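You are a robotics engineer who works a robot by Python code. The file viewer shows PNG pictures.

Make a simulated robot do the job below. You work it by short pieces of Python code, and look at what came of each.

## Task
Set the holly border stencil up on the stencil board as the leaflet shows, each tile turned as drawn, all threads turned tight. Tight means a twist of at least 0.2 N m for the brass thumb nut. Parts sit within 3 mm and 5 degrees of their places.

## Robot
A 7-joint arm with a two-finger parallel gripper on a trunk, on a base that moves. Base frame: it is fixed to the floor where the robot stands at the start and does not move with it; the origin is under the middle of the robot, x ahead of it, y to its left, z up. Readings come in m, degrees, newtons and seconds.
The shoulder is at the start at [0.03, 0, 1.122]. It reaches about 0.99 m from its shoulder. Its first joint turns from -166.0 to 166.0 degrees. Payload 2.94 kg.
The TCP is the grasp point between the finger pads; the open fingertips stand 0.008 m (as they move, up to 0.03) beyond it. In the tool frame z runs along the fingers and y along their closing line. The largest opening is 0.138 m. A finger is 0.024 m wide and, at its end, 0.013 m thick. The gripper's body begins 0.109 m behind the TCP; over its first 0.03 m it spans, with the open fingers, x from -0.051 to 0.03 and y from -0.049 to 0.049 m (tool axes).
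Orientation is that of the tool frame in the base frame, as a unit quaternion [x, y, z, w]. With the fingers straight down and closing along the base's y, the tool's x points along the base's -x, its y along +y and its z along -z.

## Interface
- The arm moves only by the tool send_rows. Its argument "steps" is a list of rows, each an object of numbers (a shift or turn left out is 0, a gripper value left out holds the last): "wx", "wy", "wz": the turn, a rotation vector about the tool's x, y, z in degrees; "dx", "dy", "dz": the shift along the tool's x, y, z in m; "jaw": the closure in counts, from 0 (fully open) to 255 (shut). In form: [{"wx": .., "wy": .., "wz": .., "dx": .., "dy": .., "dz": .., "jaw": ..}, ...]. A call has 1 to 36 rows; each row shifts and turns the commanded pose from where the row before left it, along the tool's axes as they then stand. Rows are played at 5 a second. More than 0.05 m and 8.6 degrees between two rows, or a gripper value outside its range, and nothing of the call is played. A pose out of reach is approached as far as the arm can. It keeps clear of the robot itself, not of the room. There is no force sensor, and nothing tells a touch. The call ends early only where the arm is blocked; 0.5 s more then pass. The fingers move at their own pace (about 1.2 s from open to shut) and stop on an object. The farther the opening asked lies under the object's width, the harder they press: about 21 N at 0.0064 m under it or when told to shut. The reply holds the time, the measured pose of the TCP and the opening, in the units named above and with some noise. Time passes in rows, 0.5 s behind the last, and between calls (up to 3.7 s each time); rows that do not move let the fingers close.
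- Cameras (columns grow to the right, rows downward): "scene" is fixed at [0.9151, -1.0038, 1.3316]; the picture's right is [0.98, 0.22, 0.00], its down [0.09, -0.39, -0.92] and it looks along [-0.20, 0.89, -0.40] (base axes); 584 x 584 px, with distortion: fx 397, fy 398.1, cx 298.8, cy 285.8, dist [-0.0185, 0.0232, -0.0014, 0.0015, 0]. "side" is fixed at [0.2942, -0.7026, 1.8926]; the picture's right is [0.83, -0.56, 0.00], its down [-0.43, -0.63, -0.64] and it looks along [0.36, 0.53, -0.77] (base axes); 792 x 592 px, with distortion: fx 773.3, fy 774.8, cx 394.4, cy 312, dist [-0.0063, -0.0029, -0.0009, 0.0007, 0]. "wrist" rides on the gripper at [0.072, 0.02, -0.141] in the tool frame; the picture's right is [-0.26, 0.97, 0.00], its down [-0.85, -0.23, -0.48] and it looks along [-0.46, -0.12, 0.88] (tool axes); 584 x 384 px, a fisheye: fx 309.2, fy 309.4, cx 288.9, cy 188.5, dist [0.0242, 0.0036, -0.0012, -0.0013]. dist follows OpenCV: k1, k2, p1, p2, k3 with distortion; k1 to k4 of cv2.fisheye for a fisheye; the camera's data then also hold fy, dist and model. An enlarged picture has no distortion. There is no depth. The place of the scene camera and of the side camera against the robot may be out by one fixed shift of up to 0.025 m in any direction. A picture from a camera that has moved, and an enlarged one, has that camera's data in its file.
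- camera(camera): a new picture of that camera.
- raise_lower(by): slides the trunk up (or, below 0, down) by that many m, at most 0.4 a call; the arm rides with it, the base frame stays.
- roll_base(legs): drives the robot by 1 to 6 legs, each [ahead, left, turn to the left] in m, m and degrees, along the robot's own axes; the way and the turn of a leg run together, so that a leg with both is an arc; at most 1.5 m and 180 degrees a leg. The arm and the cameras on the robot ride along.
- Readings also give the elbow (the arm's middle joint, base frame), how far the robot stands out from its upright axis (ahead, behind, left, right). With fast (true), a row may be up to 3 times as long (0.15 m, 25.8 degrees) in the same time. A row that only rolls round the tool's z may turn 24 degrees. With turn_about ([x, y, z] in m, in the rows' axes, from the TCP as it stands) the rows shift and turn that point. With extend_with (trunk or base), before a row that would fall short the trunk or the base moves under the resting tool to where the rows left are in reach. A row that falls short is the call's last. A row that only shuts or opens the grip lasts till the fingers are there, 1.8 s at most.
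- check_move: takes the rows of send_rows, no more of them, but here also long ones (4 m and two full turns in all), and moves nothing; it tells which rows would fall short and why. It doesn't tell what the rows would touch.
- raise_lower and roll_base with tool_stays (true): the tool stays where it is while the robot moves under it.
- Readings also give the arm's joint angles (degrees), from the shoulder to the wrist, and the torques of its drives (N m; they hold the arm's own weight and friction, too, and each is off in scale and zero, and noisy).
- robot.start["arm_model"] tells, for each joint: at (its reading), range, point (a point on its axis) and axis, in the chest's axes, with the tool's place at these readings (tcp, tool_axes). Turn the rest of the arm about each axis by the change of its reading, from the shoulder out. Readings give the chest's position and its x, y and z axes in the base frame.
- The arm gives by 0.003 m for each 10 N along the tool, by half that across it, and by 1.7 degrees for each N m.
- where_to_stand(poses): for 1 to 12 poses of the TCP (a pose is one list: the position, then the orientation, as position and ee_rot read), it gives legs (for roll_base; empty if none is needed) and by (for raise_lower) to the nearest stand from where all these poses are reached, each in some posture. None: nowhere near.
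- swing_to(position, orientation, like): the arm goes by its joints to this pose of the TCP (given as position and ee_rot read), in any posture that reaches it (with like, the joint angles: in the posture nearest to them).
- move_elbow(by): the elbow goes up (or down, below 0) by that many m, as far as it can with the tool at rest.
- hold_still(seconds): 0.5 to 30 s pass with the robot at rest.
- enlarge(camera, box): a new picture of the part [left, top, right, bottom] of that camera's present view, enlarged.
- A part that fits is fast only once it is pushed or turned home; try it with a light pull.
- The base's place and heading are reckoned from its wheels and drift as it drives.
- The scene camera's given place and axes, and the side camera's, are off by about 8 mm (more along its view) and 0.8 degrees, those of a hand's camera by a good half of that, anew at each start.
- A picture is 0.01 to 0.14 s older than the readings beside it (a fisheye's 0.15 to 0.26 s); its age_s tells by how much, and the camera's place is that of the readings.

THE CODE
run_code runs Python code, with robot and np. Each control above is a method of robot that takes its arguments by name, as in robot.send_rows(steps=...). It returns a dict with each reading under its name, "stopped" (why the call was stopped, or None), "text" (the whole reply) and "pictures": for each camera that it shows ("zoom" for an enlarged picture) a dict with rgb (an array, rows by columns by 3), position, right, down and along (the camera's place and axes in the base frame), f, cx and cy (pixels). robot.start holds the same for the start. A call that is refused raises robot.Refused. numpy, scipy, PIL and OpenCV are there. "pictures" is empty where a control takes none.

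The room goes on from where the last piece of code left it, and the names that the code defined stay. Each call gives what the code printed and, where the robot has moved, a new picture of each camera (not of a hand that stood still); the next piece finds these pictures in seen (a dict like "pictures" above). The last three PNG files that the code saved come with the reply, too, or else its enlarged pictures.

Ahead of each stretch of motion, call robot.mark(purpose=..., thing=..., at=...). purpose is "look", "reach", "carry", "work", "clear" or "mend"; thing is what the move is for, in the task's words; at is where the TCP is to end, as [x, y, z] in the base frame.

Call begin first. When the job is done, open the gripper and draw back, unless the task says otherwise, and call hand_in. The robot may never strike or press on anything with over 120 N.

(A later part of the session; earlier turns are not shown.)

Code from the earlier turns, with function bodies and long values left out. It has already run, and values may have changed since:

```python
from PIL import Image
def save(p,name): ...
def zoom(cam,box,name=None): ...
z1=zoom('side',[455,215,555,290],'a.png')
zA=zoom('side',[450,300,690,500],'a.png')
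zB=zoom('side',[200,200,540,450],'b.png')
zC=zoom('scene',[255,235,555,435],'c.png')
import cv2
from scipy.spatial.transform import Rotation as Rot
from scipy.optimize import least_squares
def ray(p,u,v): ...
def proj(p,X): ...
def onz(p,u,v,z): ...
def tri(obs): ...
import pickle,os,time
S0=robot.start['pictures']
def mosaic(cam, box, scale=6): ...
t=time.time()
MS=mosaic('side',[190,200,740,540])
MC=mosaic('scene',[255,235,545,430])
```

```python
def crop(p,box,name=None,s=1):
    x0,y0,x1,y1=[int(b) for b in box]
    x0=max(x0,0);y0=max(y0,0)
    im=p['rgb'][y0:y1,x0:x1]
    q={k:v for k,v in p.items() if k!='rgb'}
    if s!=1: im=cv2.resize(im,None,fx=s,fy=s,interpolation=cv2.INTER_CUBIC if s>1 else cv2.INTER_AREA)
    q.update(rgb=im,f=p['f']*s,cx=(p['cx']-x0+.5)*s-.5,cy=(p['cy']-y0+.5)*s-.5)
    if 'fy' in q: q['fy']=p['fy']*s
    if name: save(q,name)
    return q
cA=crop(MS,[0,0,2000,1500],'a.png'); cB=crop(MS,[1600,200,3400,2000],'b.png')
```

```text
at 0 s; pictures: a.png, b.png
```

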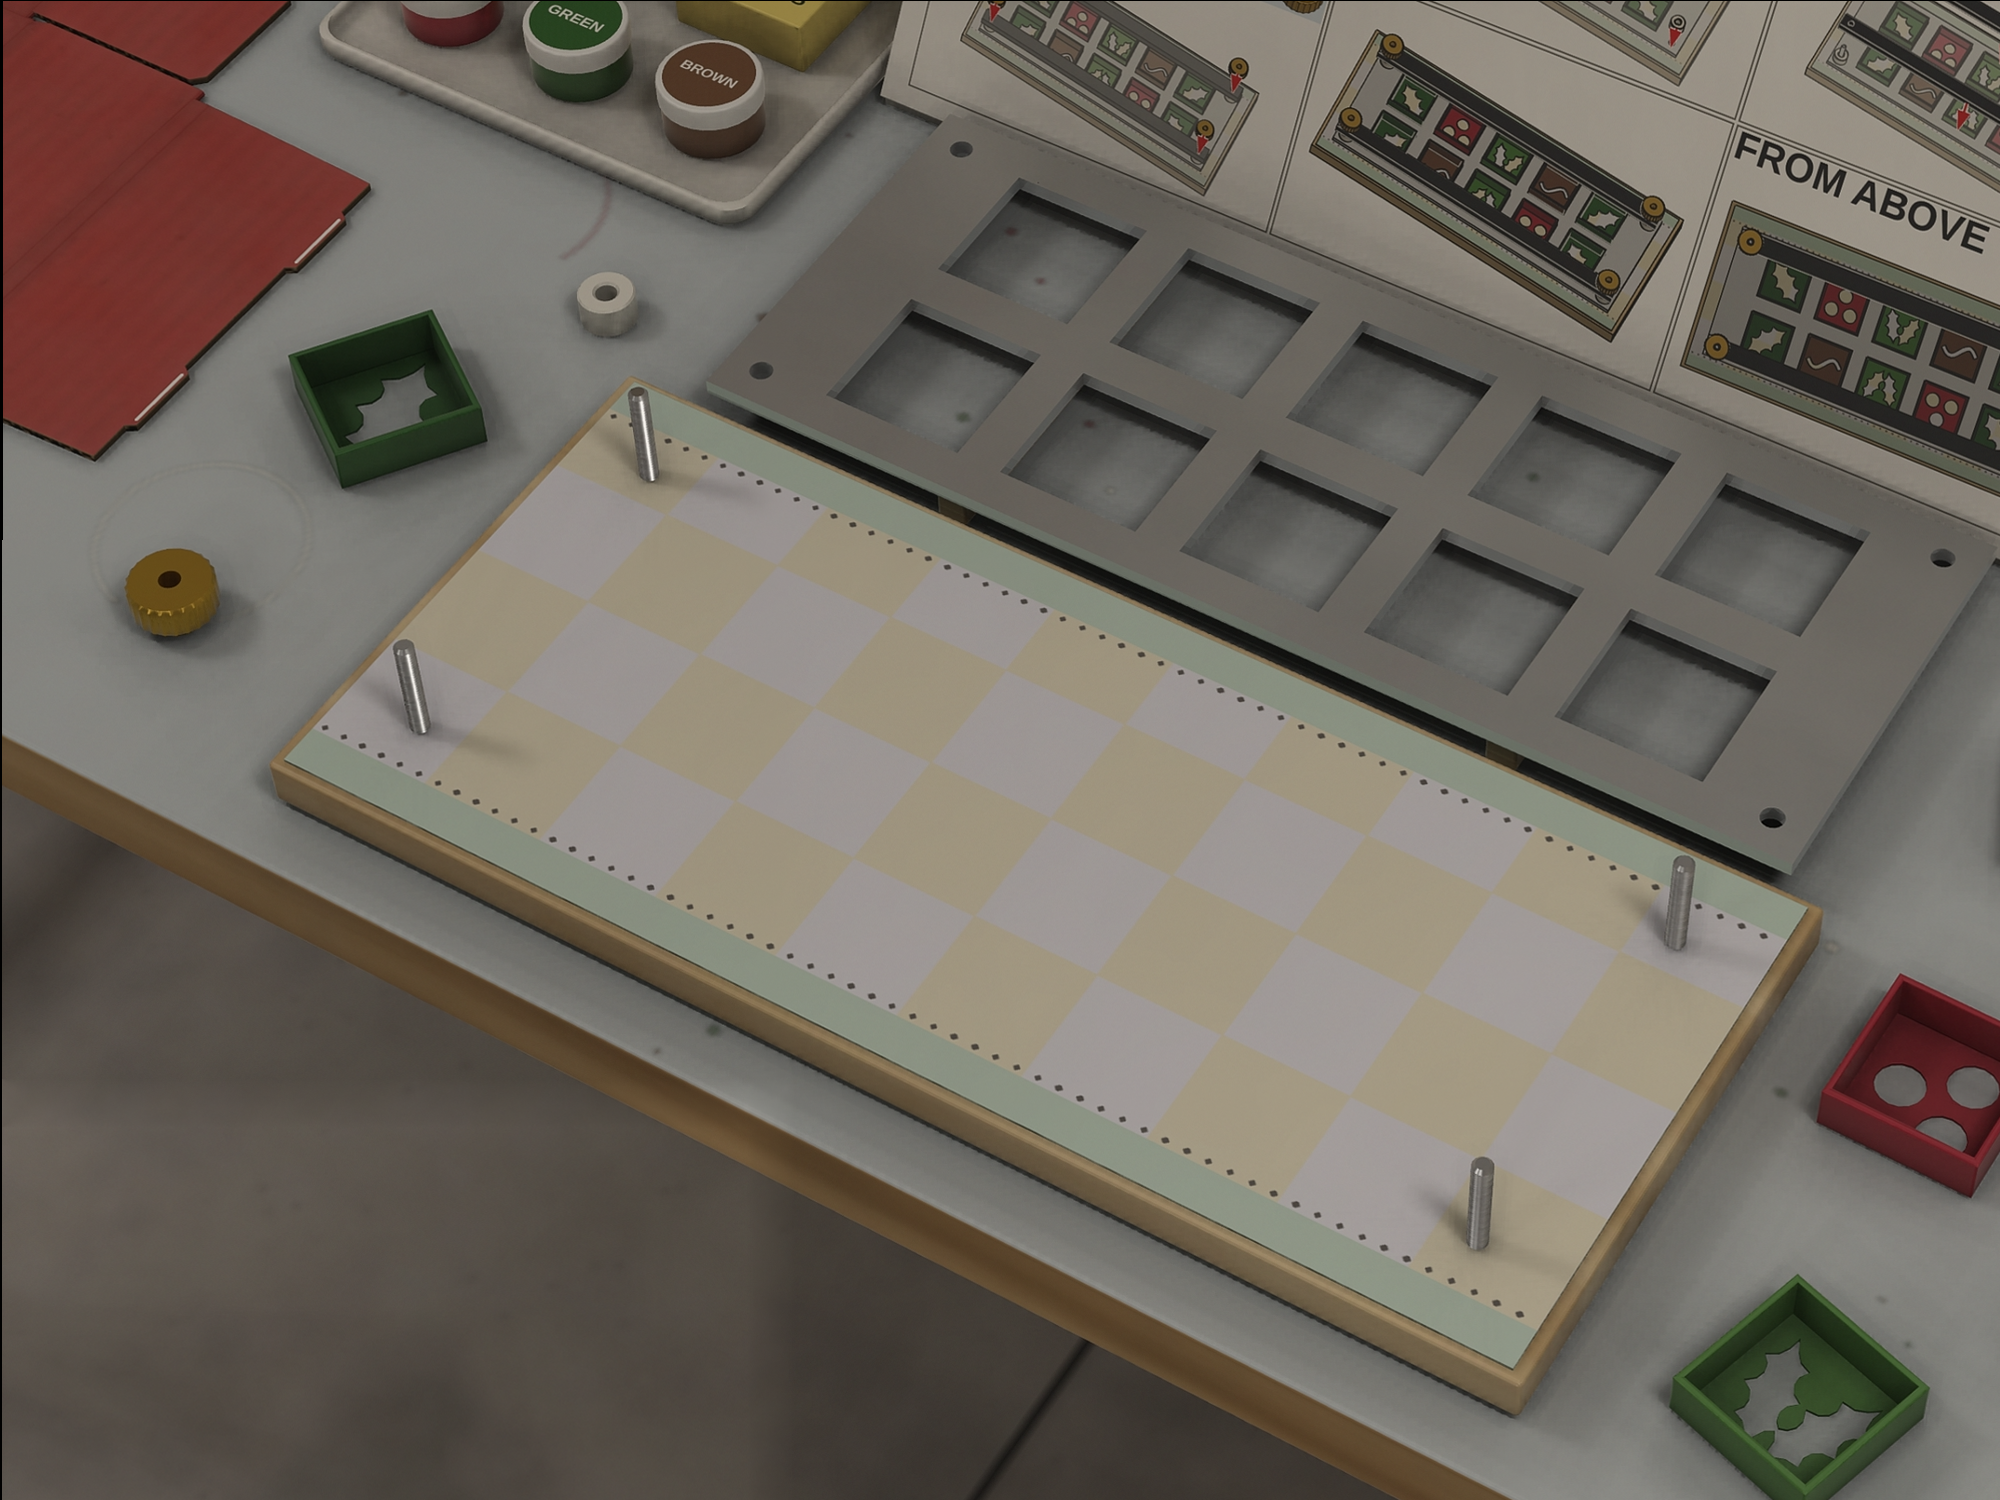

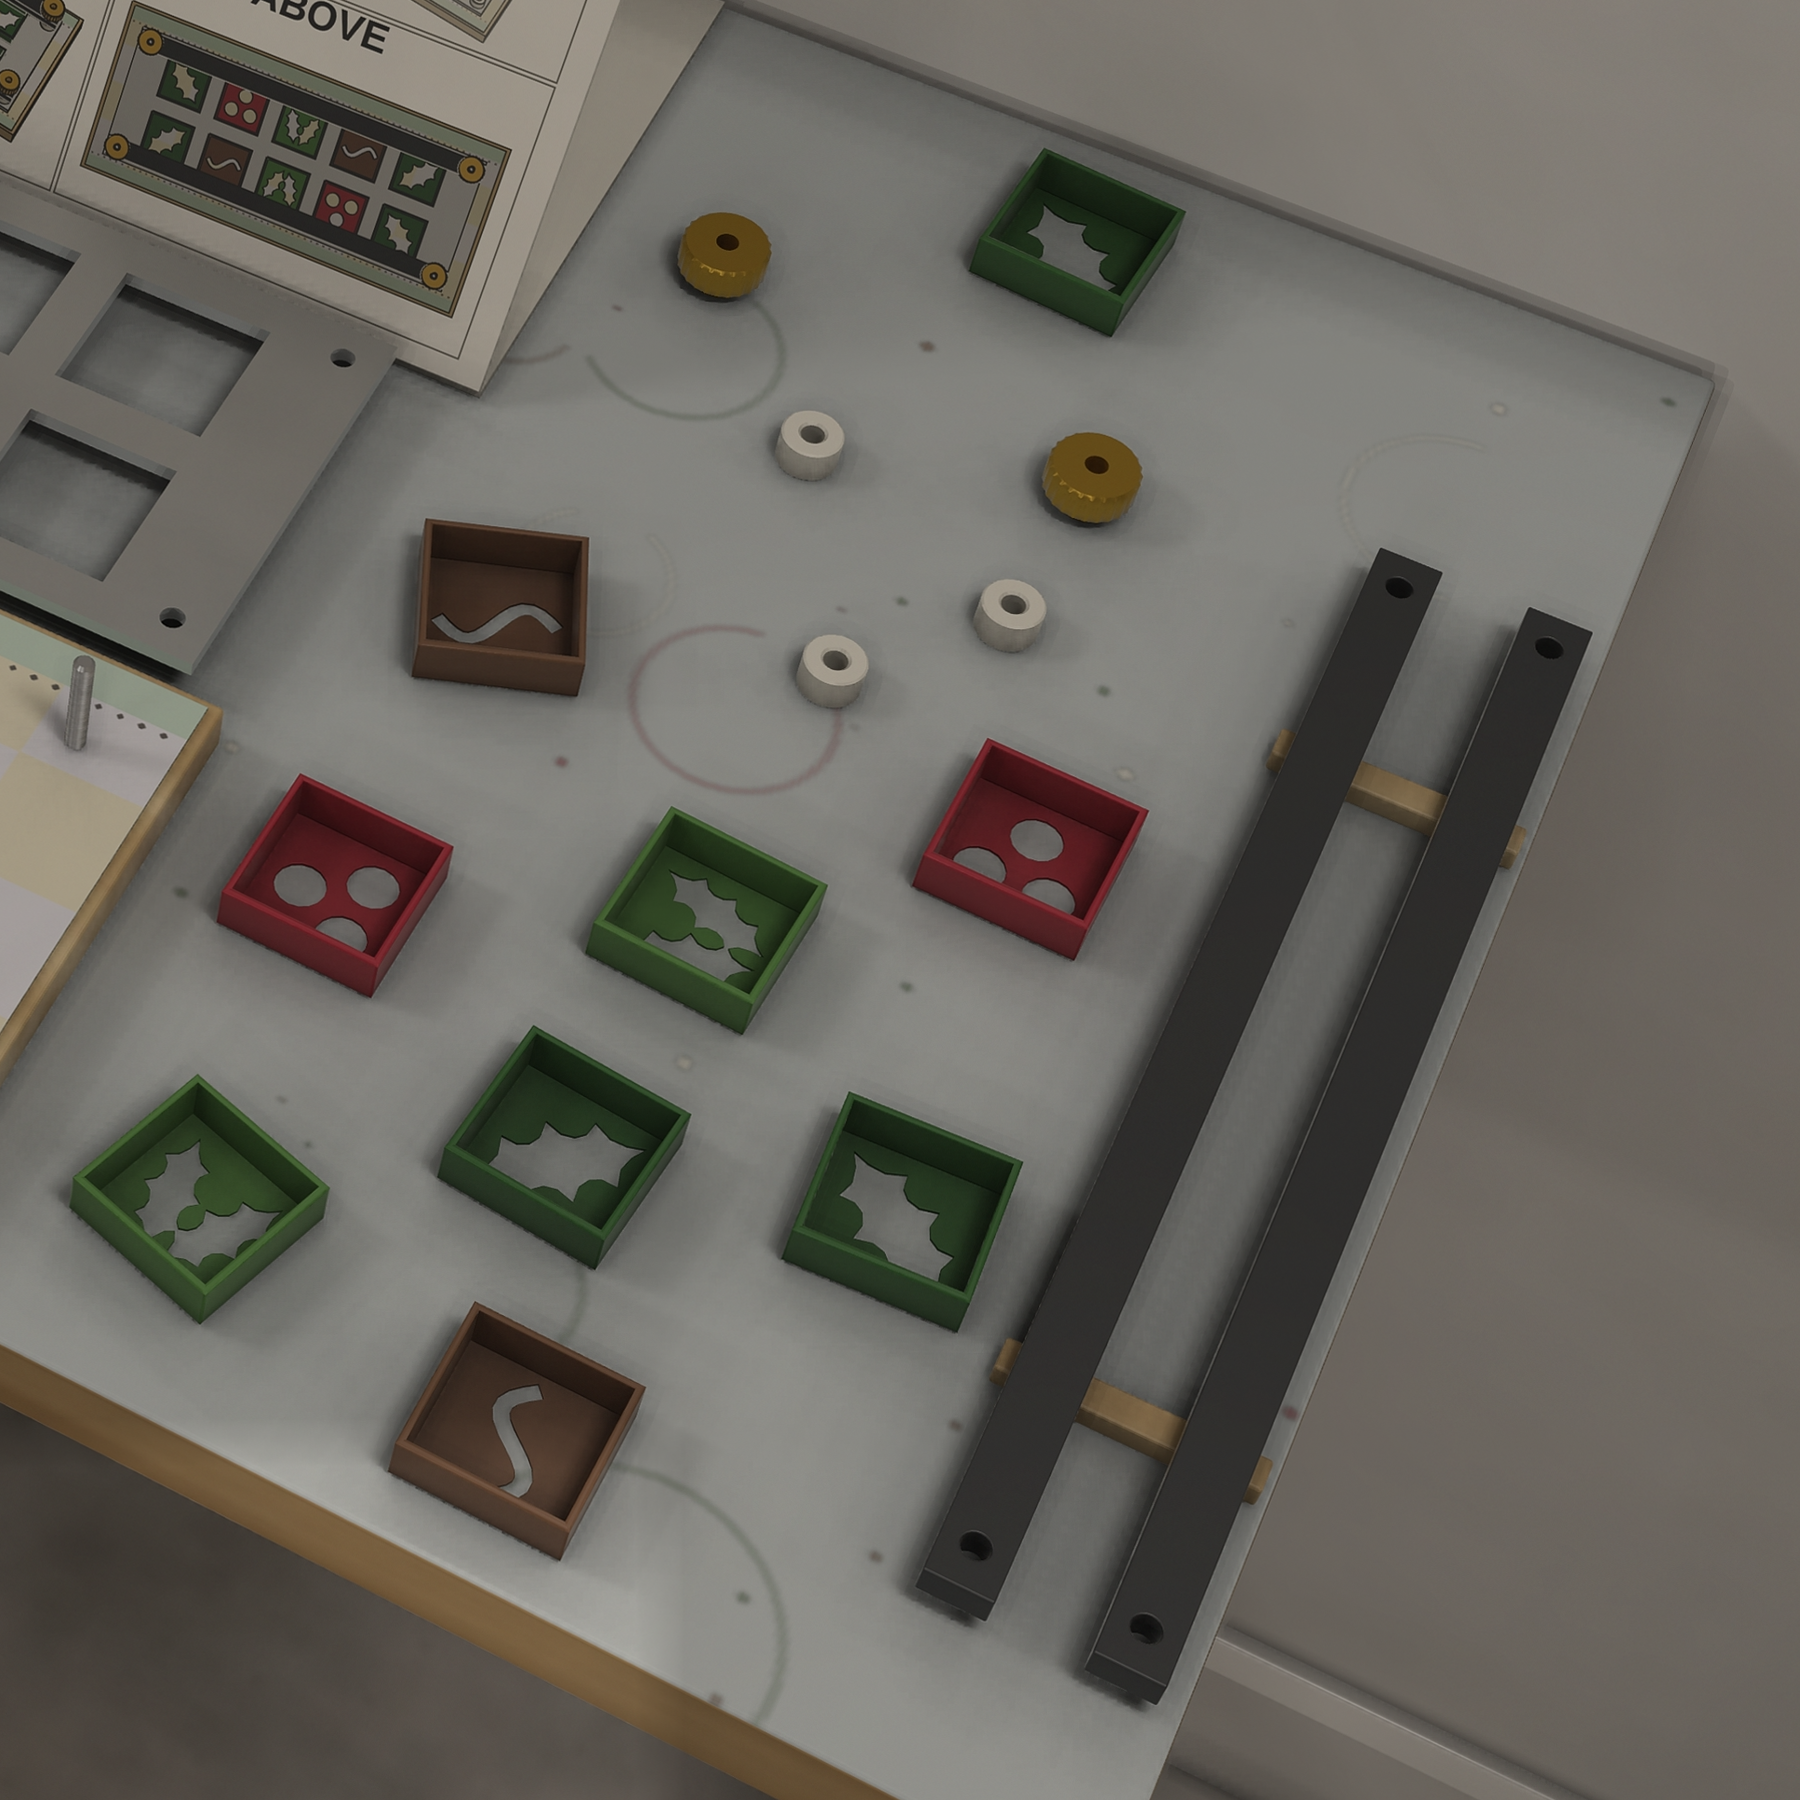

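```python
def B(x,y): return (x+1600,y+200)
pts={ 'fFL':((761,370),(426,146)),'fBL':((961,149),(625,130)),'fFR':((1772,818),(650,432)),'fBR':((1942,558),(904,406)),
'b1F':(B(976,1545),(489,940)),'b1B':(B(1399,587),(1527,790)),'b2F':(B(1146,1628),(535,1040)),'b2B':(B(1549,647),(1624,873)),
'sp1':(B(812,434),(1174,559)),'sp2':(B(1013,604),(1206,672)),'sp3':(B(837,660),(1038,633)),'spL':((606,293),(409,116)),
'nB':(B(727,242),(1230,472)),'nR':(B(1097,465),(1360,646)),'nL':((169,579),(108,105)),
't1':(B(561,762),(807,601)),'t2':(B(907,987),(879,777)),'t3':(B(1104,691),(1234,753)),'t4':(B(927,346),(1333,587)),'t5':(B(902,601),(1142,657)),'t6':(B(743,1598),(348,910)),'t7':(B(1290,1413),(840,1077)),'t8':(B(1668,402),(1973,876)),'t9':(B(1498,408),(1793,807)),
'sbFR':((1478,1243),(252,464)),'sbBR':((1676,943),(523,437)),'sbFL':((421,728),(120,164)),'sbBL':((650,476),(328,148)),
'stFR':((1483,1165),(251,386)),'stBR':((1685,863),(527,360)),'stFL':((404,646),(117,101)),'stBL':((638,394),(328,86))}
tl={'red1':([(301,775),(453,847),(377,965),(221,891)],[(627,506),(665,565),(545,575),(512,513)]),
'vine1':([(426,520),(589,538),(584,659),(416,641)],[(858,472),(946,517),(861,549),(773,503)]),
'dbl1':([(671,808),(827,886),(751,1004),(590,924)],[(823,617),(870,685),(739,698),(698,626)]),
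'red2':([(988,739),(1148,811),(1083,928),(919,853)],[(1086,696),(1154,774),(1019,790),(956,710)]),
'leaf1':([(534,1026),(690,1114),(602,1238),(442,1147)],[(597,638),(627,709),(491,718),(467,645)]),
'leaf2':([(849,1093),(1022,1162),(967,1300),(789,1227)],[(742,758),(806,841),(667,861),(610,774)]),
'vine2':([(475,1303),(645,1387),(567,1528),(392,1440)],[(381,698),(414,777),(274,793),(248,712)]),
'dbl2':([(198,1076),(329,1187),(203,1294),(73,1180)],[(386,556),(382,622),(251,617),(262,552)]),
'leaf3':([(1045,149),(1185,212),(1121,304),(978,239)],[(1537,535),(1614,597),(1494,607),(1422,542)])}
for n,(a,b) in tl.items():
    for i in range(4): pts[f'T{n}_{i}']=(B(*a[i]),b[i])
def adj(p,d):
    R=Rot.from_rotvec(d[3:6]).as_matrix(); q=dict(p)
    q['position']=p['position']+d[:3]
    M=np.array([p['right'],p['down'],p['along']]).T; U,_,Vt=np.linalg.svd(M); M=R@U@Vt
    q['right'],q['down'],q['along']=M.T
    return q
names=list(pts)
X0=np.array([tri([(MS,*pts[n][0]),(MC,*pts[n][1])])[0] for n in names])
grp=[[i for i,n in enumerate(names) if n.startswith(g)] for g in('f','b','sp','n','t','sb','st','T')]
oS=np.array([pts[n][0] for n in names]);oC=np.array([pts[n][1] for n in names])
def res(x):
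    a,b=adj(MS,x[:6]),adj(MC,x[6:12]); X=x[12:].reshape(-1,3)
    r=[(proj(a,X)-oS).ravel()/0.8,(proj(b,X)-oC).ravel()/0.8,x[:3]/.006,x[3:6]/.008,x[6:9]/.006,x[9:12]/.008]
    for g in grp: r.append((X[g,2]-X[g,2].mean())/0.0002)
    return np.concatenate(r)
s=least_squares(res,np.r_[np.zeros(12),X0.ravel()],loss='soft_l1',x_scale=0.001)
print(s.x[:12],np.sqrt(np.mean(s.fun[:len(names)*4]**2)))
P=dict(zip(names,s.x[12:].reshape(-1,3)))
a1,b1=adj(MS,s.x[:6]),adj(MC,s.x[6:12])
c=np.mean([P['sb'+k] for k in('FR','BR','FL','BL')],0); c[2]=np.mean([P[f't{i}'][2] for i in range(1,10)])
dv=P['sbFL']+P['sbBL']-P['sbFR']-P['sbBR']; yaw=np.arctan2(dv[1],dv[0])-np.pi/2
print(c,np.degrees(yaw))
def Rz(a): return Rot.from_euler('z',a).as_matrix()
RW0,cW0=Rz(yaw),c
PW={n:RW0.T@(P[n]-c) for n in names}
for n in names:
    if n[0]!='T': print(n,(PW[n]*1000).round(1))
for n in tl:
    Q=np.array([PW[f'T{n}_{i}'] for i in range(4)])*1000
    print(n,Q.mean(0).round(1),[round(np.linalg.norm(Q[i]-Q[i-1]),1) for i in range(4)])
def toW(p,R,c):
    q=dict(p); q['position']=R.T@(p['position']-c)
    for k in('right','down','along'): q[k]=R.T@p[k]
    return q
MSw,MCw=toW(a1,RW0,cW0),toW(b1,RW0,cW0)
```

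```text
[ 0.0023 -0.0006  0.0023  0.0052  0.0011 -0.0009 -0.0023  0.0006 -0.0023 -0.0108 -0.0016  0.0015] 0.7667559795714539
[ 0.7002 -0.0124  0.8622] 24.930481423917374
fFL [110.2 168.   17.1]
fBL [222.6 168.3  17.1]
fFR [ 109.9 -173.2   17.1]
fBR [ 222.2 -173.    17.1]
b1F [ -47.5 -464.9   17.9]
b1B [ 293.1 -464.4   17.9]
b2F [ -47.5 -507.    17.8]
b2B [ 293.4 -506.6   17.8]
sp1 [ 270.1 -301.1   10.8]
sp2 [ 239.  -373.    10.8]
sp3 [ 195.  -337.6   10.8]
spL [118.1 232.1  10.8]
nB [ 323.6 -252.3   16.1]
nR [ 295.2 -376.6   16.2]
nL [-46.7 269.9  16.2]
t1 [ 131.7 -283.7   -0. ]
t2 [ 109.3 -392.6    0.1]
t3 [ 231.6 -404.7   -0. ]
t4 [ 329.4 -316.2    0. ]
t5 [ 233.4 -344.6   -0. ]
t6 [ -78.5 -421.5   -0. ]
t7 [  37.4 -519.7   -0.1]
t8 [ 418.6 -511.8    0.1]
t9 [ 391.5 -469.6   -0. ]
sbFR [ -56.2 -170.6   19.1]
sbBR [  56.2 -170.6   19.1]
sbFL [-56.2 170.5  19. ]
sbBL [ 56.2 170.6  19. ]
stFR [ -56.  -170.3   54.1]
stBR [  56.5 -170.4   54. ]
stFL [-55.9 170.7  54. ]
stBL [ 56.2 170.7  54. ]
red1 [  56.8 -249.    15.5] [np.float64(45.8), np.float64(45.4), np.float64(45.4), np.float64(45.7)]
vine1 [ 167.6 -248.4   15.4] [np.float64(44.9), np.float64(45.7), np.float64(44.2), np.float64(46.1)]
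dbl1 [  96.4 -339.1   15.4] [np.float64(46.3), np.float64(45.7), np.float64(45.8), np.float64(46.2)]
red2 [ 162.8 -405.3   15.4] [np.float64(46.0), np.float64(45.5), np.float64(45.8), np.float64(46.0)]
leaf1 [  12.1 -334.3   15.4] [np.float64(46.2), np.float64(45.4), np.float64(45.8), np.float64(45.8)]
leaf2 [  38.1 -415.9   15.5] [np.float64(45.4), np.float64(45.4), np.float64(45.6), np.float64(45.8)]
vine2 [ -68.9 -356.6   15.3] [np.float64(45.3), np.float64(45.6), np.float64(45.2), np.float64(46.1)]
dbl2 [ -49.5 -260.4   15.4] [np.float64(46.3), np.float64(45.2), np.float64(46.4), np.float64(45.0)]
leaf3 [ 384.6 -341.3   15.4] [np.float64(46.2), np.float64(45.4), np.float64(46.1), np.float64(45.8)]
at 0 s; pictures: none, as the robot has not moved
```

```python
from scipy.ndimage import map_coordinates, gaussian_filter1d
def seg(a,b,n=8,m=0.12):
    a,b=np.array(a,float),np.array(b,float); t=np.linspace(m,1-m,n)[:,None]
    d=(b-a)/np.linalg.norm(b-a); return np.c_[a+t*(b-a),np.tile(d,(n,1))]
def rect(cx,cy,z,wx,wy,n=8,m=0.12,sides=(0,1,2,3)):
    c=[(cx-wx/2,cy-wy/2,z),(cx+wx/2,cy-wy/2,z),(cx+wx/2,cy+wy/2,z),(cx-wx/2,cy+wy/2,z)]
    return np.vstack([seg(c[i],c[(i+1)%4],n,m) for i in sides])
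def circ(cx,cy,z,r,n=24,a0=0,a1=2*np.pi):
    a=np.linspace(a0,a1,n,endpoint=False)
    return np.c_[cx+r*np.cos(a),cy+r*np.sin(a),np.full(n,z),-np.sin(a),np.cos(a),np.zeros(n)]
def xf(E,R,t): return np.c_[E[:,:3]@R.T+t,E[:,3:]@R.T]
def measure(p,E,rng,along=3,minG=1.5,sig=0.8):
    uv=proj(p,E[:,:3]); t=proj(p,E[:,:3]+E[:,3:]*1e-4)-uv; t/=np.linalg.norm(t,axis=1)[:,None]+1e-12
    n=np.c_[-t[:,1],t[:,0]]
    s=np.arange(-rng-2,rng+2.01,0.25); k=np.arange(-along,along+1)
    Q=uv[:,None,None,:]+s[None,:,None,None]*n[:,None,None,:]+k[None,None,:,None]*t[:,None,None,:]
    im=p['rgb']; h,w=im.shape[:2]
    ok=(Q[...,0].min((1,2))>1)&(Q[...,0].max((1,2))<w-2)&(Q[...,1].min((1,2))>1)&(Q[...,1].max((1,2))<h-2)
    pr=np.stack([map_coordinates(im[...,c],[Q[...,1],Q[...,0]],order=1,output=np.float32).mean(2) for c in range(3)],-1)
    g=np.linalg.norm(gaussian_filter1d(pr,sig*4,axis=1,order=1)*4,axis=2)
    pk=np.zeros_like(g,bool); pk[:,1:-1]=(g[:,1:-1]>=g[:,:-2])&(g[:,1:-1]>g[:,2:]); pk&=np.abs(s)[None]<=rng
    sc=np.where(pk,g*np.exp(-0.5*(s/(0.7*rng))**2),0); j=sc.argmax(1); i=np.arange(len(j)); j=np.clip(j,1,len(s)-2)
    gm=g[i,j]; den=g[i,j-1]-2*gm+g[i,j+1]
    off=s[j]+0.25*np.where(np.abs(den)>1e-9,0.5*(g[i,j-1]-g[i,j+1])/np.where(np.abs(den)>1e-9,den,1),0).clip(-1,1)
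    ok&=(gm>minG)&(sc.max(1)>0)
    return uv+n*off[:,None],n,ok
def fit(views,model,x0,rngs=(6,4,2.5,2.5),prior=None,verbose=True,fs=0.7,**kw):
    # model(x,i) -> edges seen in view i
    x=np.array(x0,float)
    for rng in rngs:
        ms=[measure(p,model(x,i),rng,**kw) for i,p in enumerate(views)]
        def f(x):
            r=[((proj(p,model(x,i)[:,:3])-q)*n).sum(1)[ok] for i,(p,(q,n,ok)) in enumerate(zip(views,ms))]
            if prior is not None: r.append((x-x0)/np.array(prior))
            return np.concatenate(r)
        s=least_squares(f,x,loss='cauchy',f_scale=max(fs,rng/4),x_scale=1e-3); x=s.x
    if verbose: print('  n',[int(m[2].sum()) for m in ms],'of',[len(m[2]) for m in ms],'med px',np.median(np.abs(s.fun)).round(2))
    return x
def draw(p,E,name=None,s=1,pad=40,col=(255,255,0),box=None):
    uv=proj(p,E[:,:3]); h,w=p['rgb'].shape[:2]
    if box is None: box=[max(0,uv[:,0].min()-pad),max(0,uv[:,1].min()-pad),min(w,uv[:,0].max()+pad),min(h,uv[:,1].max()+pad)]
    q=crop(p,box,s=s); im=q['rgb'].copy()
    for u,v in proj(q,E[:,:3]):
        if abs(u)<1e4 and abs(v)<1e4: cv2.circle(im,(int(round(u*16)),int(round(v*16))),16,col,-1,cv2.LINE_AA,4)
    if name: Image.fromarray(im).save(name)
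    return im
def ortho(p,z,x0,x1,y0,y1,res=0.00025,R=np.eye(3),t=np.zeros(3)):
    # rows: x from x1 (top) to x0; columns: y from y1 (left) to y0
    xs=np.arange(x1,x0,-res); ys=np.arange(y1,y0,-res); Y,X=np.meshgrid(ys,xs)
    uv=proj(p,np.c_[X.ravel(),Y.ravel(),np.full(X.size,z)]@R.T+t).astype(np.float32)
    return cv2.remap(p['rgb'],uv[:,0].reshape(X.shape),uv[:,1].reshape(X.shape),cv2.INTER_CUBIC)
def framem(x,i):
    cx,cy,z,a,W,L,win,px,py,hx,hy,hr=x
    E=[rect(0,0,0,W,L,20,0.05)]
    for r in(-.5,.5):
        for k in range(-2,3): E.append(rect(r*px,k*py,0,win,win,5))
        for k in(-.5,.5): E.append(circ(r*hx,k*hy,0,hr,12))
    return xf(np.vstack(E),Rz(a),[cx,cy,z])
for uv in [(706,383),(945,113),(1793,864),(1996,547),(1020,178),(939,269),(1145,234),(912,299),(828,394),(1083,373),(1776,672),(1703,780)]: print(onz(MSw,*uv,0.0171)*1000)
```

```text
[ 97.3258 179.3202  17.1   ]
[234.0358 181.6652  17.1   ]
[  98.2637 -185.482    17.1   ]
[ 234.1475 -184.7891   17.1   ]
[220.9158 145.059   17.1   ]
[173.9825 145.0222  17.1   ]
[219.4055  98.0606  17.1   ]
[158.8279 145.0892  17.1   ]
[112.2127 144.9052  17.1   ]
[158.676   83.1202  17.1   ]
[ 158.4043 -150.5445   17.1   ]
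[ 112.3196 -150.5128   17.1   ]
at 0 s; pictures: none, as the robot has not moved
```

```python
V=[MSw,MCw]
xF=fit(V,framem,[0.1662,-0.0025,0.0171,0,0.1365,0.365,0.047,0.0618,0.062,0.1124,0.3412,0.0036],rngs=(4,3,2,2))
print(xF*1000)
draw(MSw,framem(xF,0),'a.png')
def tilem(x,i):
    cx,cy,z,a,W,wi=x
    return xf(np.vstack([rect(0,0,0,W,W,10),rect(0,0,0,wi,wi,10)]),Rz(a),[cx,cy,z])
T={}
l4=[onz(MSw,*uv,0.0154) for uv in [(432,311),(481,408),(336,455),(289,355)]]
for i in range(4): PW[f'Tleaf4_{i}']=l4[i]
ims=[]
for n in list(tl)+['leaf4']:
    Q=np.array([PW[f'T{n}_{i}'] for i in range(4)]); d=Q[0]+Q[1]-Q[2]-Q[3]
    x=fit(V,tilem,[*Q.mean(0),np.arctan2(d[1],d[0]),0.046,0.042],rngs=(2.5,2,2),verbose=False)
    T[n]=x; print(n,(x*1000).round(2),np.degrees(x[3]).round(2))
    im=ortho(MSw,0.001,-.03,.03,-.03,.03,0.0002,Rz(x[3]),np.r_[x[:2],0])[:300,:300]
    im=np.clip(im*1.5,0,255).astype(np.uint8).copy(); cv2.putText(im,n,(5,20),0,0.7,(255,255,0),2); ims.append(im)
Image.fromarray(np.vstack([np.hstack(ims[:5]),np.hstack(ims[5:])])).save('b.png')
# rectify the top view of the leaflet
src=np.float32([(187,145),(681,339),(603,556),(119,358)]); dst=np.float32([(50,50),(1490,50),(1490,690),(50,690)])
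im=cv2.warpPerspective(z1['rgb'],cv2.getPerspectiveTransform(src,dst),(1540,740),flags=cv2.INTER_CUBIC)
Image.fromarray(np.clip(im*1.6,0,255).astype(np.uint8)).save('c.png')
```

```text
n [316, 320] of [328, 328] med px 0.18
[166.2958  -2.485   17.0675   0.2034 136.4495 365.3374  47.1318  62.188   62.2164 112.3279 341.1804   3.5155]
red1 [  56.61 -249.03   16.12  -25.15   45.85   42.07] -1.44
vine1 [ 167.03 -248.69   16.06  381.22   46.03   42.12] 21.84
dbl1 [  96.87 -339.1    15.7   -65.08   45.86   42.06] -3.73
red2 [ 162.89 -405.65   15.81  -25.92   45.93   42.12] -1.49
leaf1 [  12.15 -334.34   15.72 -100.12   45.72   42.23] -5.74
leaf2 [  38.05 -416.21   15.79   55.79   45.94   41.99] 3.2
vine2 [ -69.1  -356.78   15.83  -15.53   45.87   42.17] -0.89
dbl2 [ -49.5  -260.36   15.94 -299.13   45.94   42.17] -17.14
leaf3 [ 384.88 -341.27   15.75  -81.47   45.98   42.1 ] -4.67
leaf4 [  49.21  264.71   16.37 -599.05   46.04   42.26] -34.32
at 0 s; pictures: a.png, b.png, c.png
```

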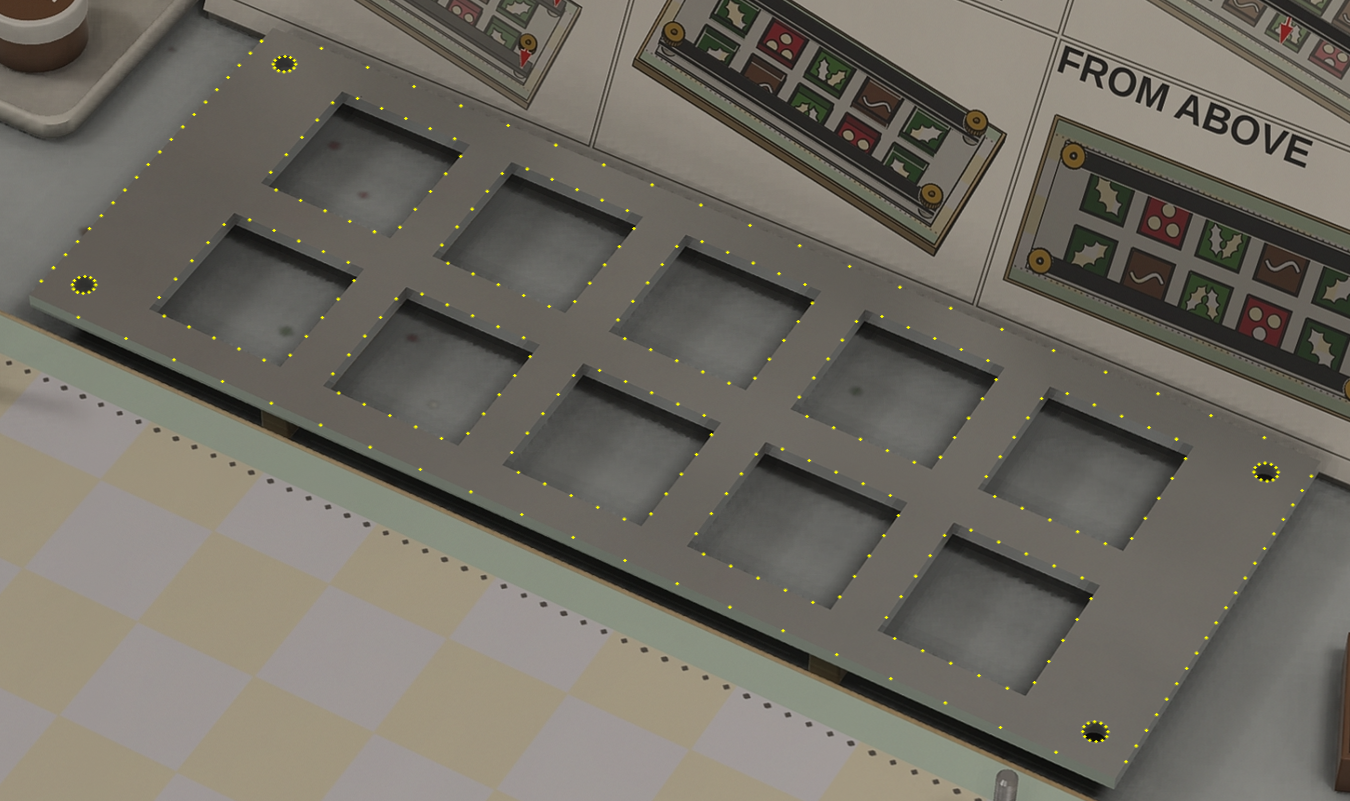

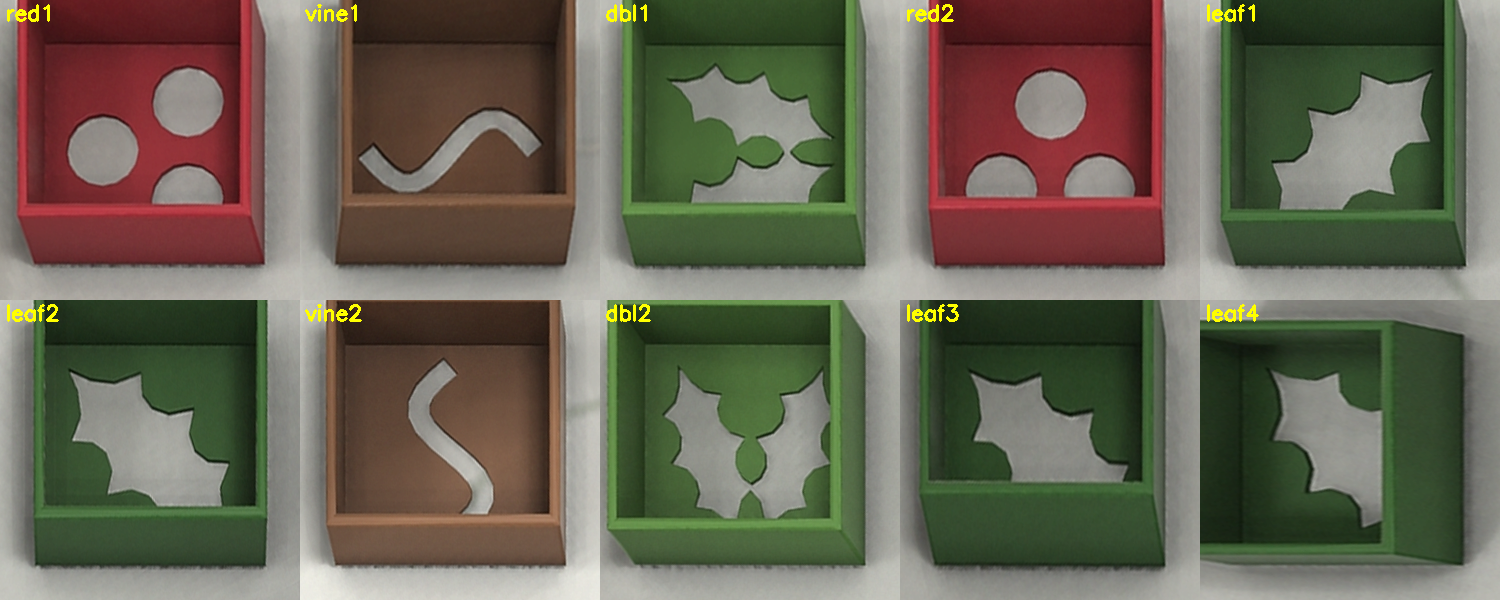

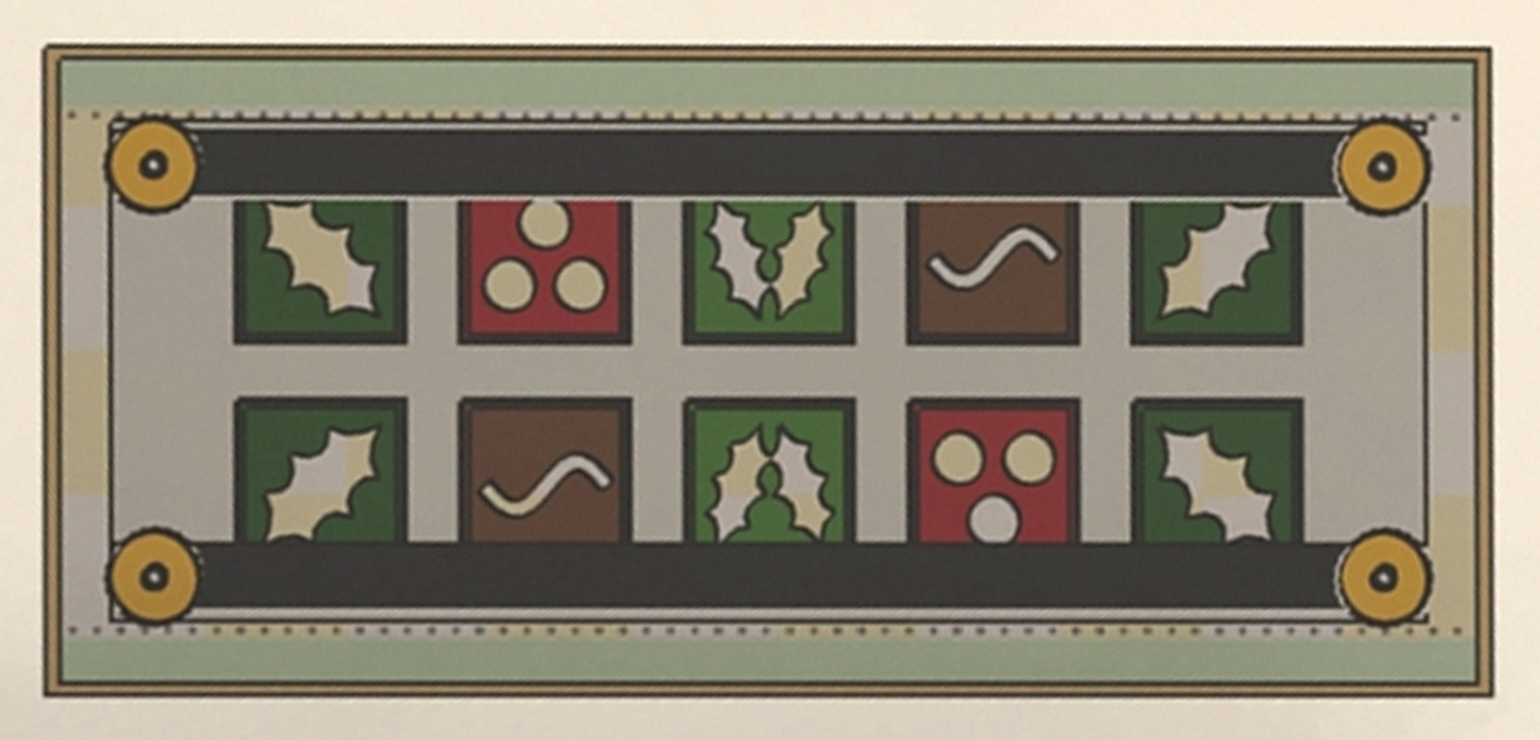

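```python
g1=zoom('scene',[0,40,200,240],'a.png')
g2=zoom('scene',[0,200,320,520],'b.png')
g3=zoom('side',[0,380,280,590],'c.png')
SS=toW(adj(S0['side'],s.x[:6]),RW0,cW0); SC=toW(adj(S0['scene'],s.x[6:12]),RW0,cW0)
print(SS['position'],SC['position'])
def W_(z,cam):
    q=dict(z); src={'side':SS,'scene':SC}[cam]
    for k in('position','right','down','along'): q[k]=src[k]
    return q
for n,a,b in [('leaf TL',(374,60),(409,175)),('leaf TR',(595,130),(493.5,203.5)),('leaf BR',(536,297),(419,312)),('farnut',(81,127),(303,210)),('shelf FR',(310,46),(361,143))]:
    print(n,*tri([(SS,*a),(SC,*b)]))
print('edge',[onz(MSw,*uv,0) for uv in [(3,734),(700,1100),(1430,1480),B(5,1345),B(900,1797)]])
print('corner',onz(MCw,333,1168,0),onz(MSw,*B(1714,382),0),onz(MSw,*B(724,8),0))
print('robot',RW0.T@(np.zeros(3)-cW0))
```

```text
[-0.6572 -0.4562  1.0327] [-0.2249 -0.9881  0.4671]
leaf TL [0.3905 0.2099 0.2646] [0.0006, 0.0006]
leaf TR [ 0.3922 -0.2072  0.2662] [0.0008, 0.0008]
leaf BR [ 0.2429 -0.2088  0.0068] [0.0001, 0.0001]
farnut [0.1862 0.8379 0.0149] [0.0007, 0.0007]
shelf FR [0.2324 0.2314 0.3643] [0.0025, 0.0025]
edge [array([-0.108 ,  0.2849,  0.    ]), array([-0.1115,  0.038 ,  0.    ]), array([-0.1138, -0.189 ,  0.    ]), array([-0.1078, -0.2359,  0.    ]), array([-0.1075, -0.4723,  0.    ])]
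corner [-0.1078 -0.5235  0.    ] [ 0.4337 -0.5216  0.    ] [ 0.4339 -0.2097  0.    ]
robot [-0.6297  0.3064 -0.8622]
at 0 s; pictures: a.png, b.png, c.png
```

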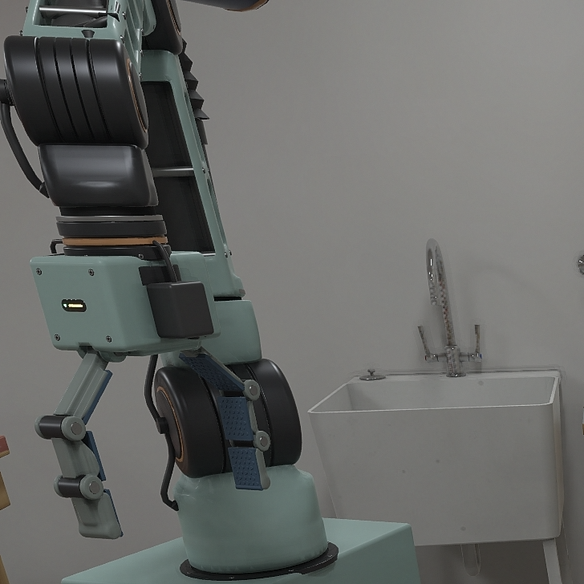

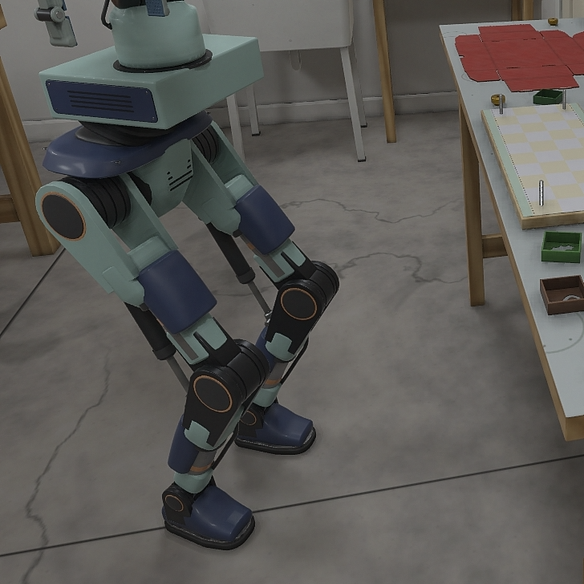

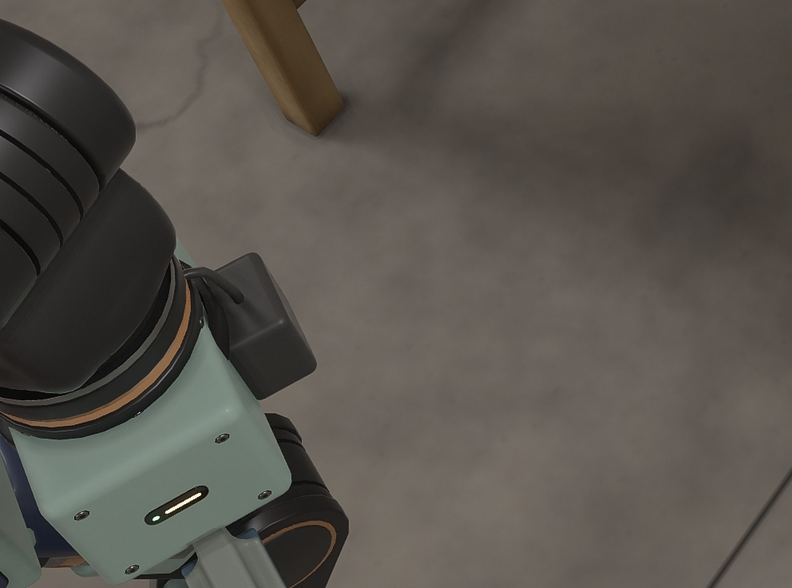

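```python
g1=zoom('scene',[0,140,100,240],'a.png')
g2=zoom('side',[20,60,152,158],'b.png')
def Rdown(phi):
    # tool pointing down, tool x at angle phi (deg) in the horizontal plane
    a=np.radians(phi); x=np.array([np.cos(a),np.sin(a),0]); z=np.array([0,0,-1.]); return np.c_[x,np.cross(z,x),z]
def w2b(p,R): return RW0@np.array(p)+cW0, RW0@R
poses=[]
for p in [(0.323,-0.252,0.035),(0.295,-0.377,0.035),(0.118,0.232,0.035),(0.049,0.265,0.035),(-0.056,-0.17,0.07),(-0.069,-0.357,0.035),(0.123,-0.507,0.04)]:
    a,R=w2b(p,Rdown(90)); poses.append([*a,*Rot.from_matrix(R).as_quat()])
r=robot.where_to_stand(poses=[[float(v) for v in p] for p in poses]); print(r['text'])
print(RW0@np.array([-0.406,-0.2,0])+cW0)
r=robot.camera(camera='wrist'); print(r['text']); print(r.keys())
g3=zoom('wrist',[380,100,584,300],'c.png'); print({k:v for k,v in g3.items() if k!='rgb'},g3['rgb'].shape)
```

```text
legs: [[0.525, -0.3, 0.0], [0.0, 0.0, 15.0]]
by: -0.1
[ 0.4163 -0.3649  0.8622]
taken
dict_keys(['stopped', 'text', 'taken', 'pictures'])
{'position': array([ 0.1402, -0.2483,  1.2557]), 'right': array([ 0.2607,  0.9654, -0.001 ]), 'down': array([ 0.8486, -0.2287,  0.4771]), 'along': array([ 0.4604, -0.1253, -0.8789]), 'f': 512.8, 'cx': -155.5, 'cy': 260.3, 'age_s': 0.198} (584, 584, 3)
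at 0 s; pictures: scene, wrist, side, a.png, b.png, c.png
```

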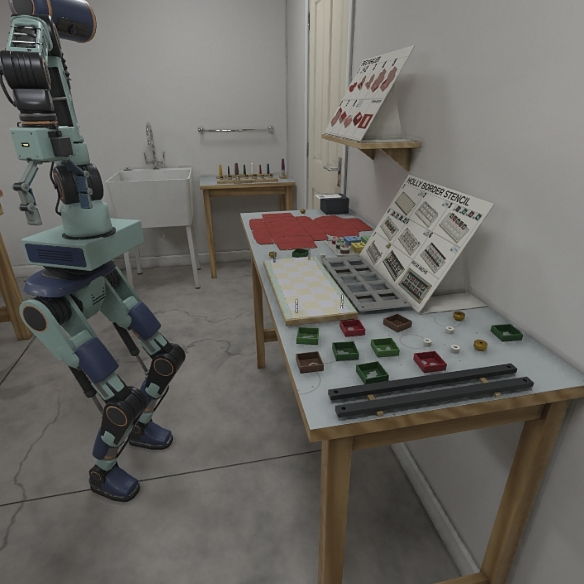

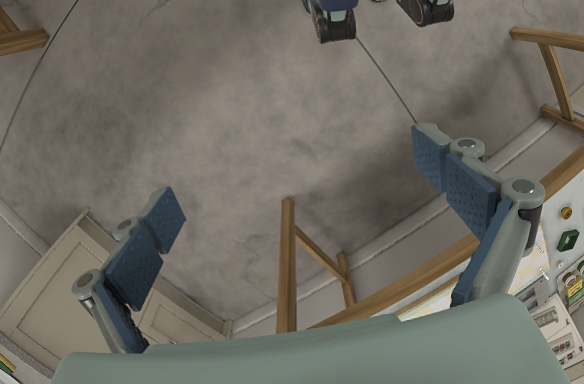

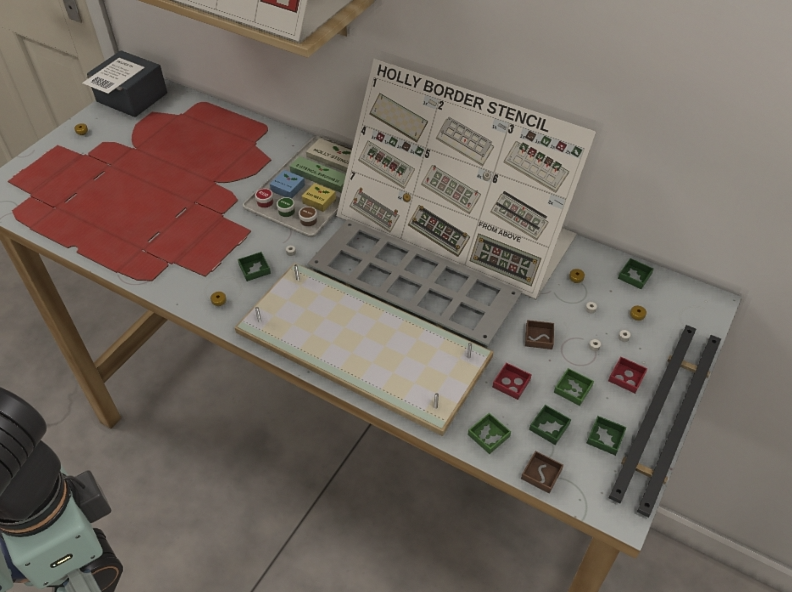

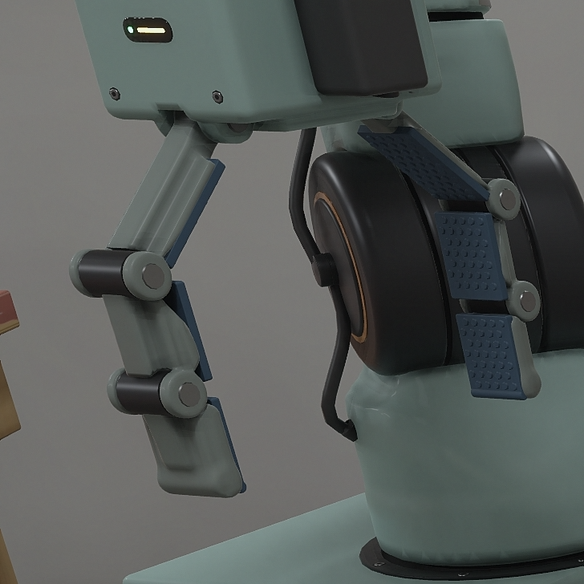

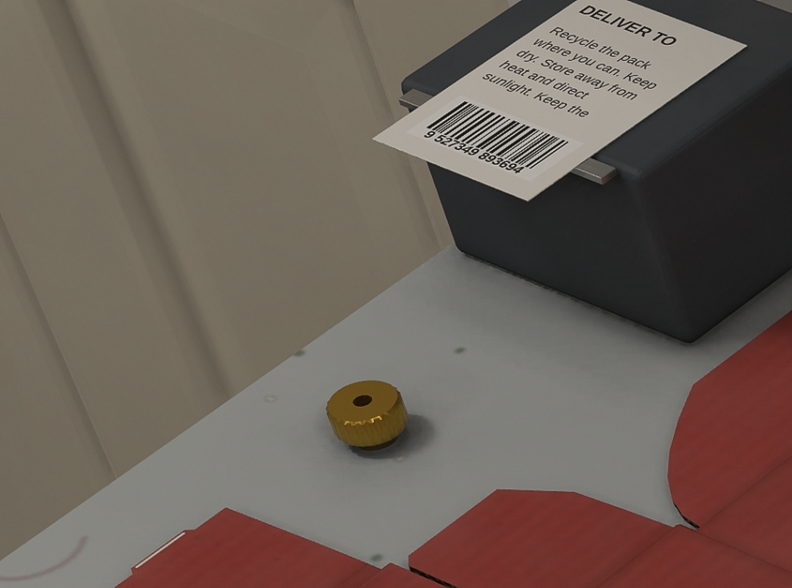

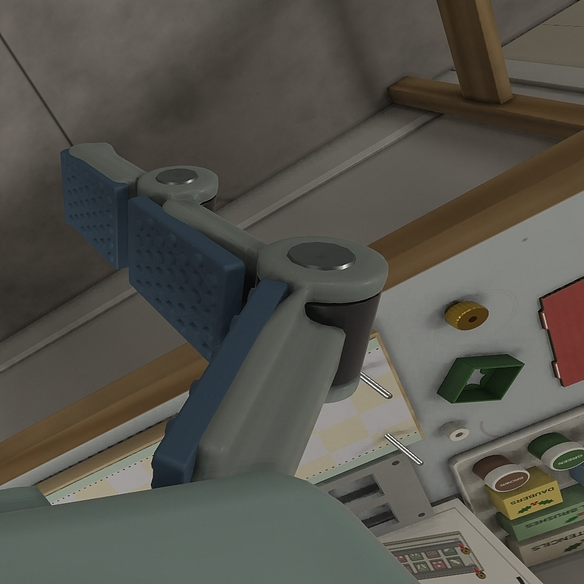

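```python
tcp=np.array([0.2125,-0.2695,1.1135])
g1w=W_(g1,'scene')
fp=[((473,397),tcp+[-.012,.069,-.008]),((525,399),tcp+[.012,.069,-.008]),((245,492),tcp+[.012,-.069,-.008])]
wp=[((472,320),PW['nL']),((460,434),PW['spL']),((388,395),PW['stFL']),((421,462),PW['stBL']),((395,462),PW['fFL'])]
def res(x,show=False):
    R=Rot.from_rotvec(x[3:6]).as_matrix()@RW0; c=cW0+x[:3]
    r=[proj(g1w,R.T@(X-c))[0]-uv for uv,X in fp]
    q=adj(g3,x[6:12])
    r2=[proj(q,R@X+c)[0]-uv for uv,X in wp]
    if show: print(np.round(r,1),np.round(r2,1))
    return np.r_[np.ravel(r)/3,np.ravel(r2)/1.5,x[:3]/.015,x[3:5]/.003,x[5]/.008,x[6:9]/.003,x[9:12]/.005]
res(np.zeros(12),True)
s2_=least_squares(res,np.zeros(12),x_scale=1e-3); print(s2_.x, np.sqrt(np.diag(np.linalg.inv(s2_.jac.T@s2_.jac)))); res(s2_.x,True)
```

```text
[[20.1  3.3]
 [18.6  4.3]
 [34.   0.7]] [[-13.3   4.2]
 [-15.2   5.1]
 [-13.6   6.8]
 [-15.6   6.3]
 [-13.3   5.2]]
[-0.0009  0.0145 -0.0034  0.     -0.0007  0.0077 -0.001   0.0001  0.0008 -0.001   0.0021 -0.0005] [0.0029 0.0031 0.0018 0.0027 0.0028 0.0056 0.0028 0.0027 0.0025 0.0039 0.0039 0.0043]
[[-1.5  0.2]
 [-2.7  1.4]
 [ 3.3 -1.7]] [[ 0.8 -1.9]
 [-1.2 -0.3]
 [ 0.8  1.1]
 [-1.1  0.8]
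 [ 0.5  0.2]]
at 0 s; pictures: none, as the robot has not moved
```

```python
RW=Rot.from_rotvec(s2_.x[3:6]).as_matrix()@RW0; cW=cW0+s2_.x[:3]
k=340/341.18
for p in (MSw,MCw): p['position']=p['position']*k
for n in PW: PW[n]=PW[n]*k
for n in T: T[n][:3]*=k
FW,FL,WIN,PIT,HX,HY,HR=0.136,0.364,0.047,0.062,0.056,0.170,0.0035
def frameE(n=5,outer=True):
    E=[rect(0,0,0,FW,FL,20,0.05)] if outer else []
    for r in(-.5,.5):
        for k in range(-2,3): E.append(rect(r*PIT,k*PIT,0,WIN,WIN,n))
        for k in(-1,1): E.append(circ(2*r*HX,k*HY,0,HR,12))
    return np.vstack(E)
FE=frameE()
TW,TI=0.0458,0.042
TE=np.vstack([rect(0,0,0,TW,TW,8),rect(0,0,0,TI,TI,8)])
def studE(p,cx,cy,z0,z1,r=0.003,n=10):
    d=np.array([cx,cy])-p['position'][:2]; d/=np.linalg.norm(d); t=np.array([-d[1],d[0]])*r
    return np.vstack([seg([cx+s*t[0],cy+s*t[1],z0],[cx+s*t[0],cy+s*t[1],z1],n,0.1) for s in(-1,1)])
STUD={'FL':(-HX,HY),'FR':(-HX,-HY),'BL':(HX,HY),'BR':(HX,-HY)}
def barE(w=0.018,L=0.36,r=0.0035): return np.vstack([rect(0,0,0,w,L,4,0.2,sides=(0,2)),rect(0,0,0,w,L,24,0.03,sides=(1,3)),circ(0,HY,0,r,16),circ(0,-HY,0,r,16)])
for uv in [(1381,548),(1442,573),(917,1570),(993,1601),(987,1620)]: print(onz(MSw,*B(*uv),0.0178)*1000)
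for uv in [(285,759),(1514,1368),(1808,910),(1352,1096),(1422,994),(1226,1035),(508,691),(665,517),(1535,1330),(1785,940)]: print('board',onz(MSw,*uv,0.019)*1000)
im=ortho(MSw,0.019,-.1,.1,-.21,.21,0.00025); Image.fromarray(im).save('a.png')
crop(MCw,[1130,430,1430,730],'b.png',3); crop(MCw,[200,330,660,560],'c.png',3);
```

```text
[ 303.5667 -454.3252   17.8   ]
[ 303.3162 -471.7106   17.8   ]
[ -60.5285 -453.4985   17.8   ]
[ -59.0201 -471.7985   17.8   ]
[ -64.39  -472.266   17.8  ]
board [-84.5488 195.966   19.    ]
board [ -84.3975 -195.8443   19.    ]
board [  84.2425 -195.912    19.    ]
board [ -32.5281 -119.1771   19.    ]
board [   6.0257 -118.9013   19.    ]
board [-32.3884 -80.3435  19.    ]
board [-32.6153 156.786   19.    ]
board [ 44.6838 156.7502  19.    ]
board [ -71.7954 -195.1059   19.    ]
board [  71.8637 -195.0317   19.    ]
at 0 s; pictures: a.png, b.png, c.png
```

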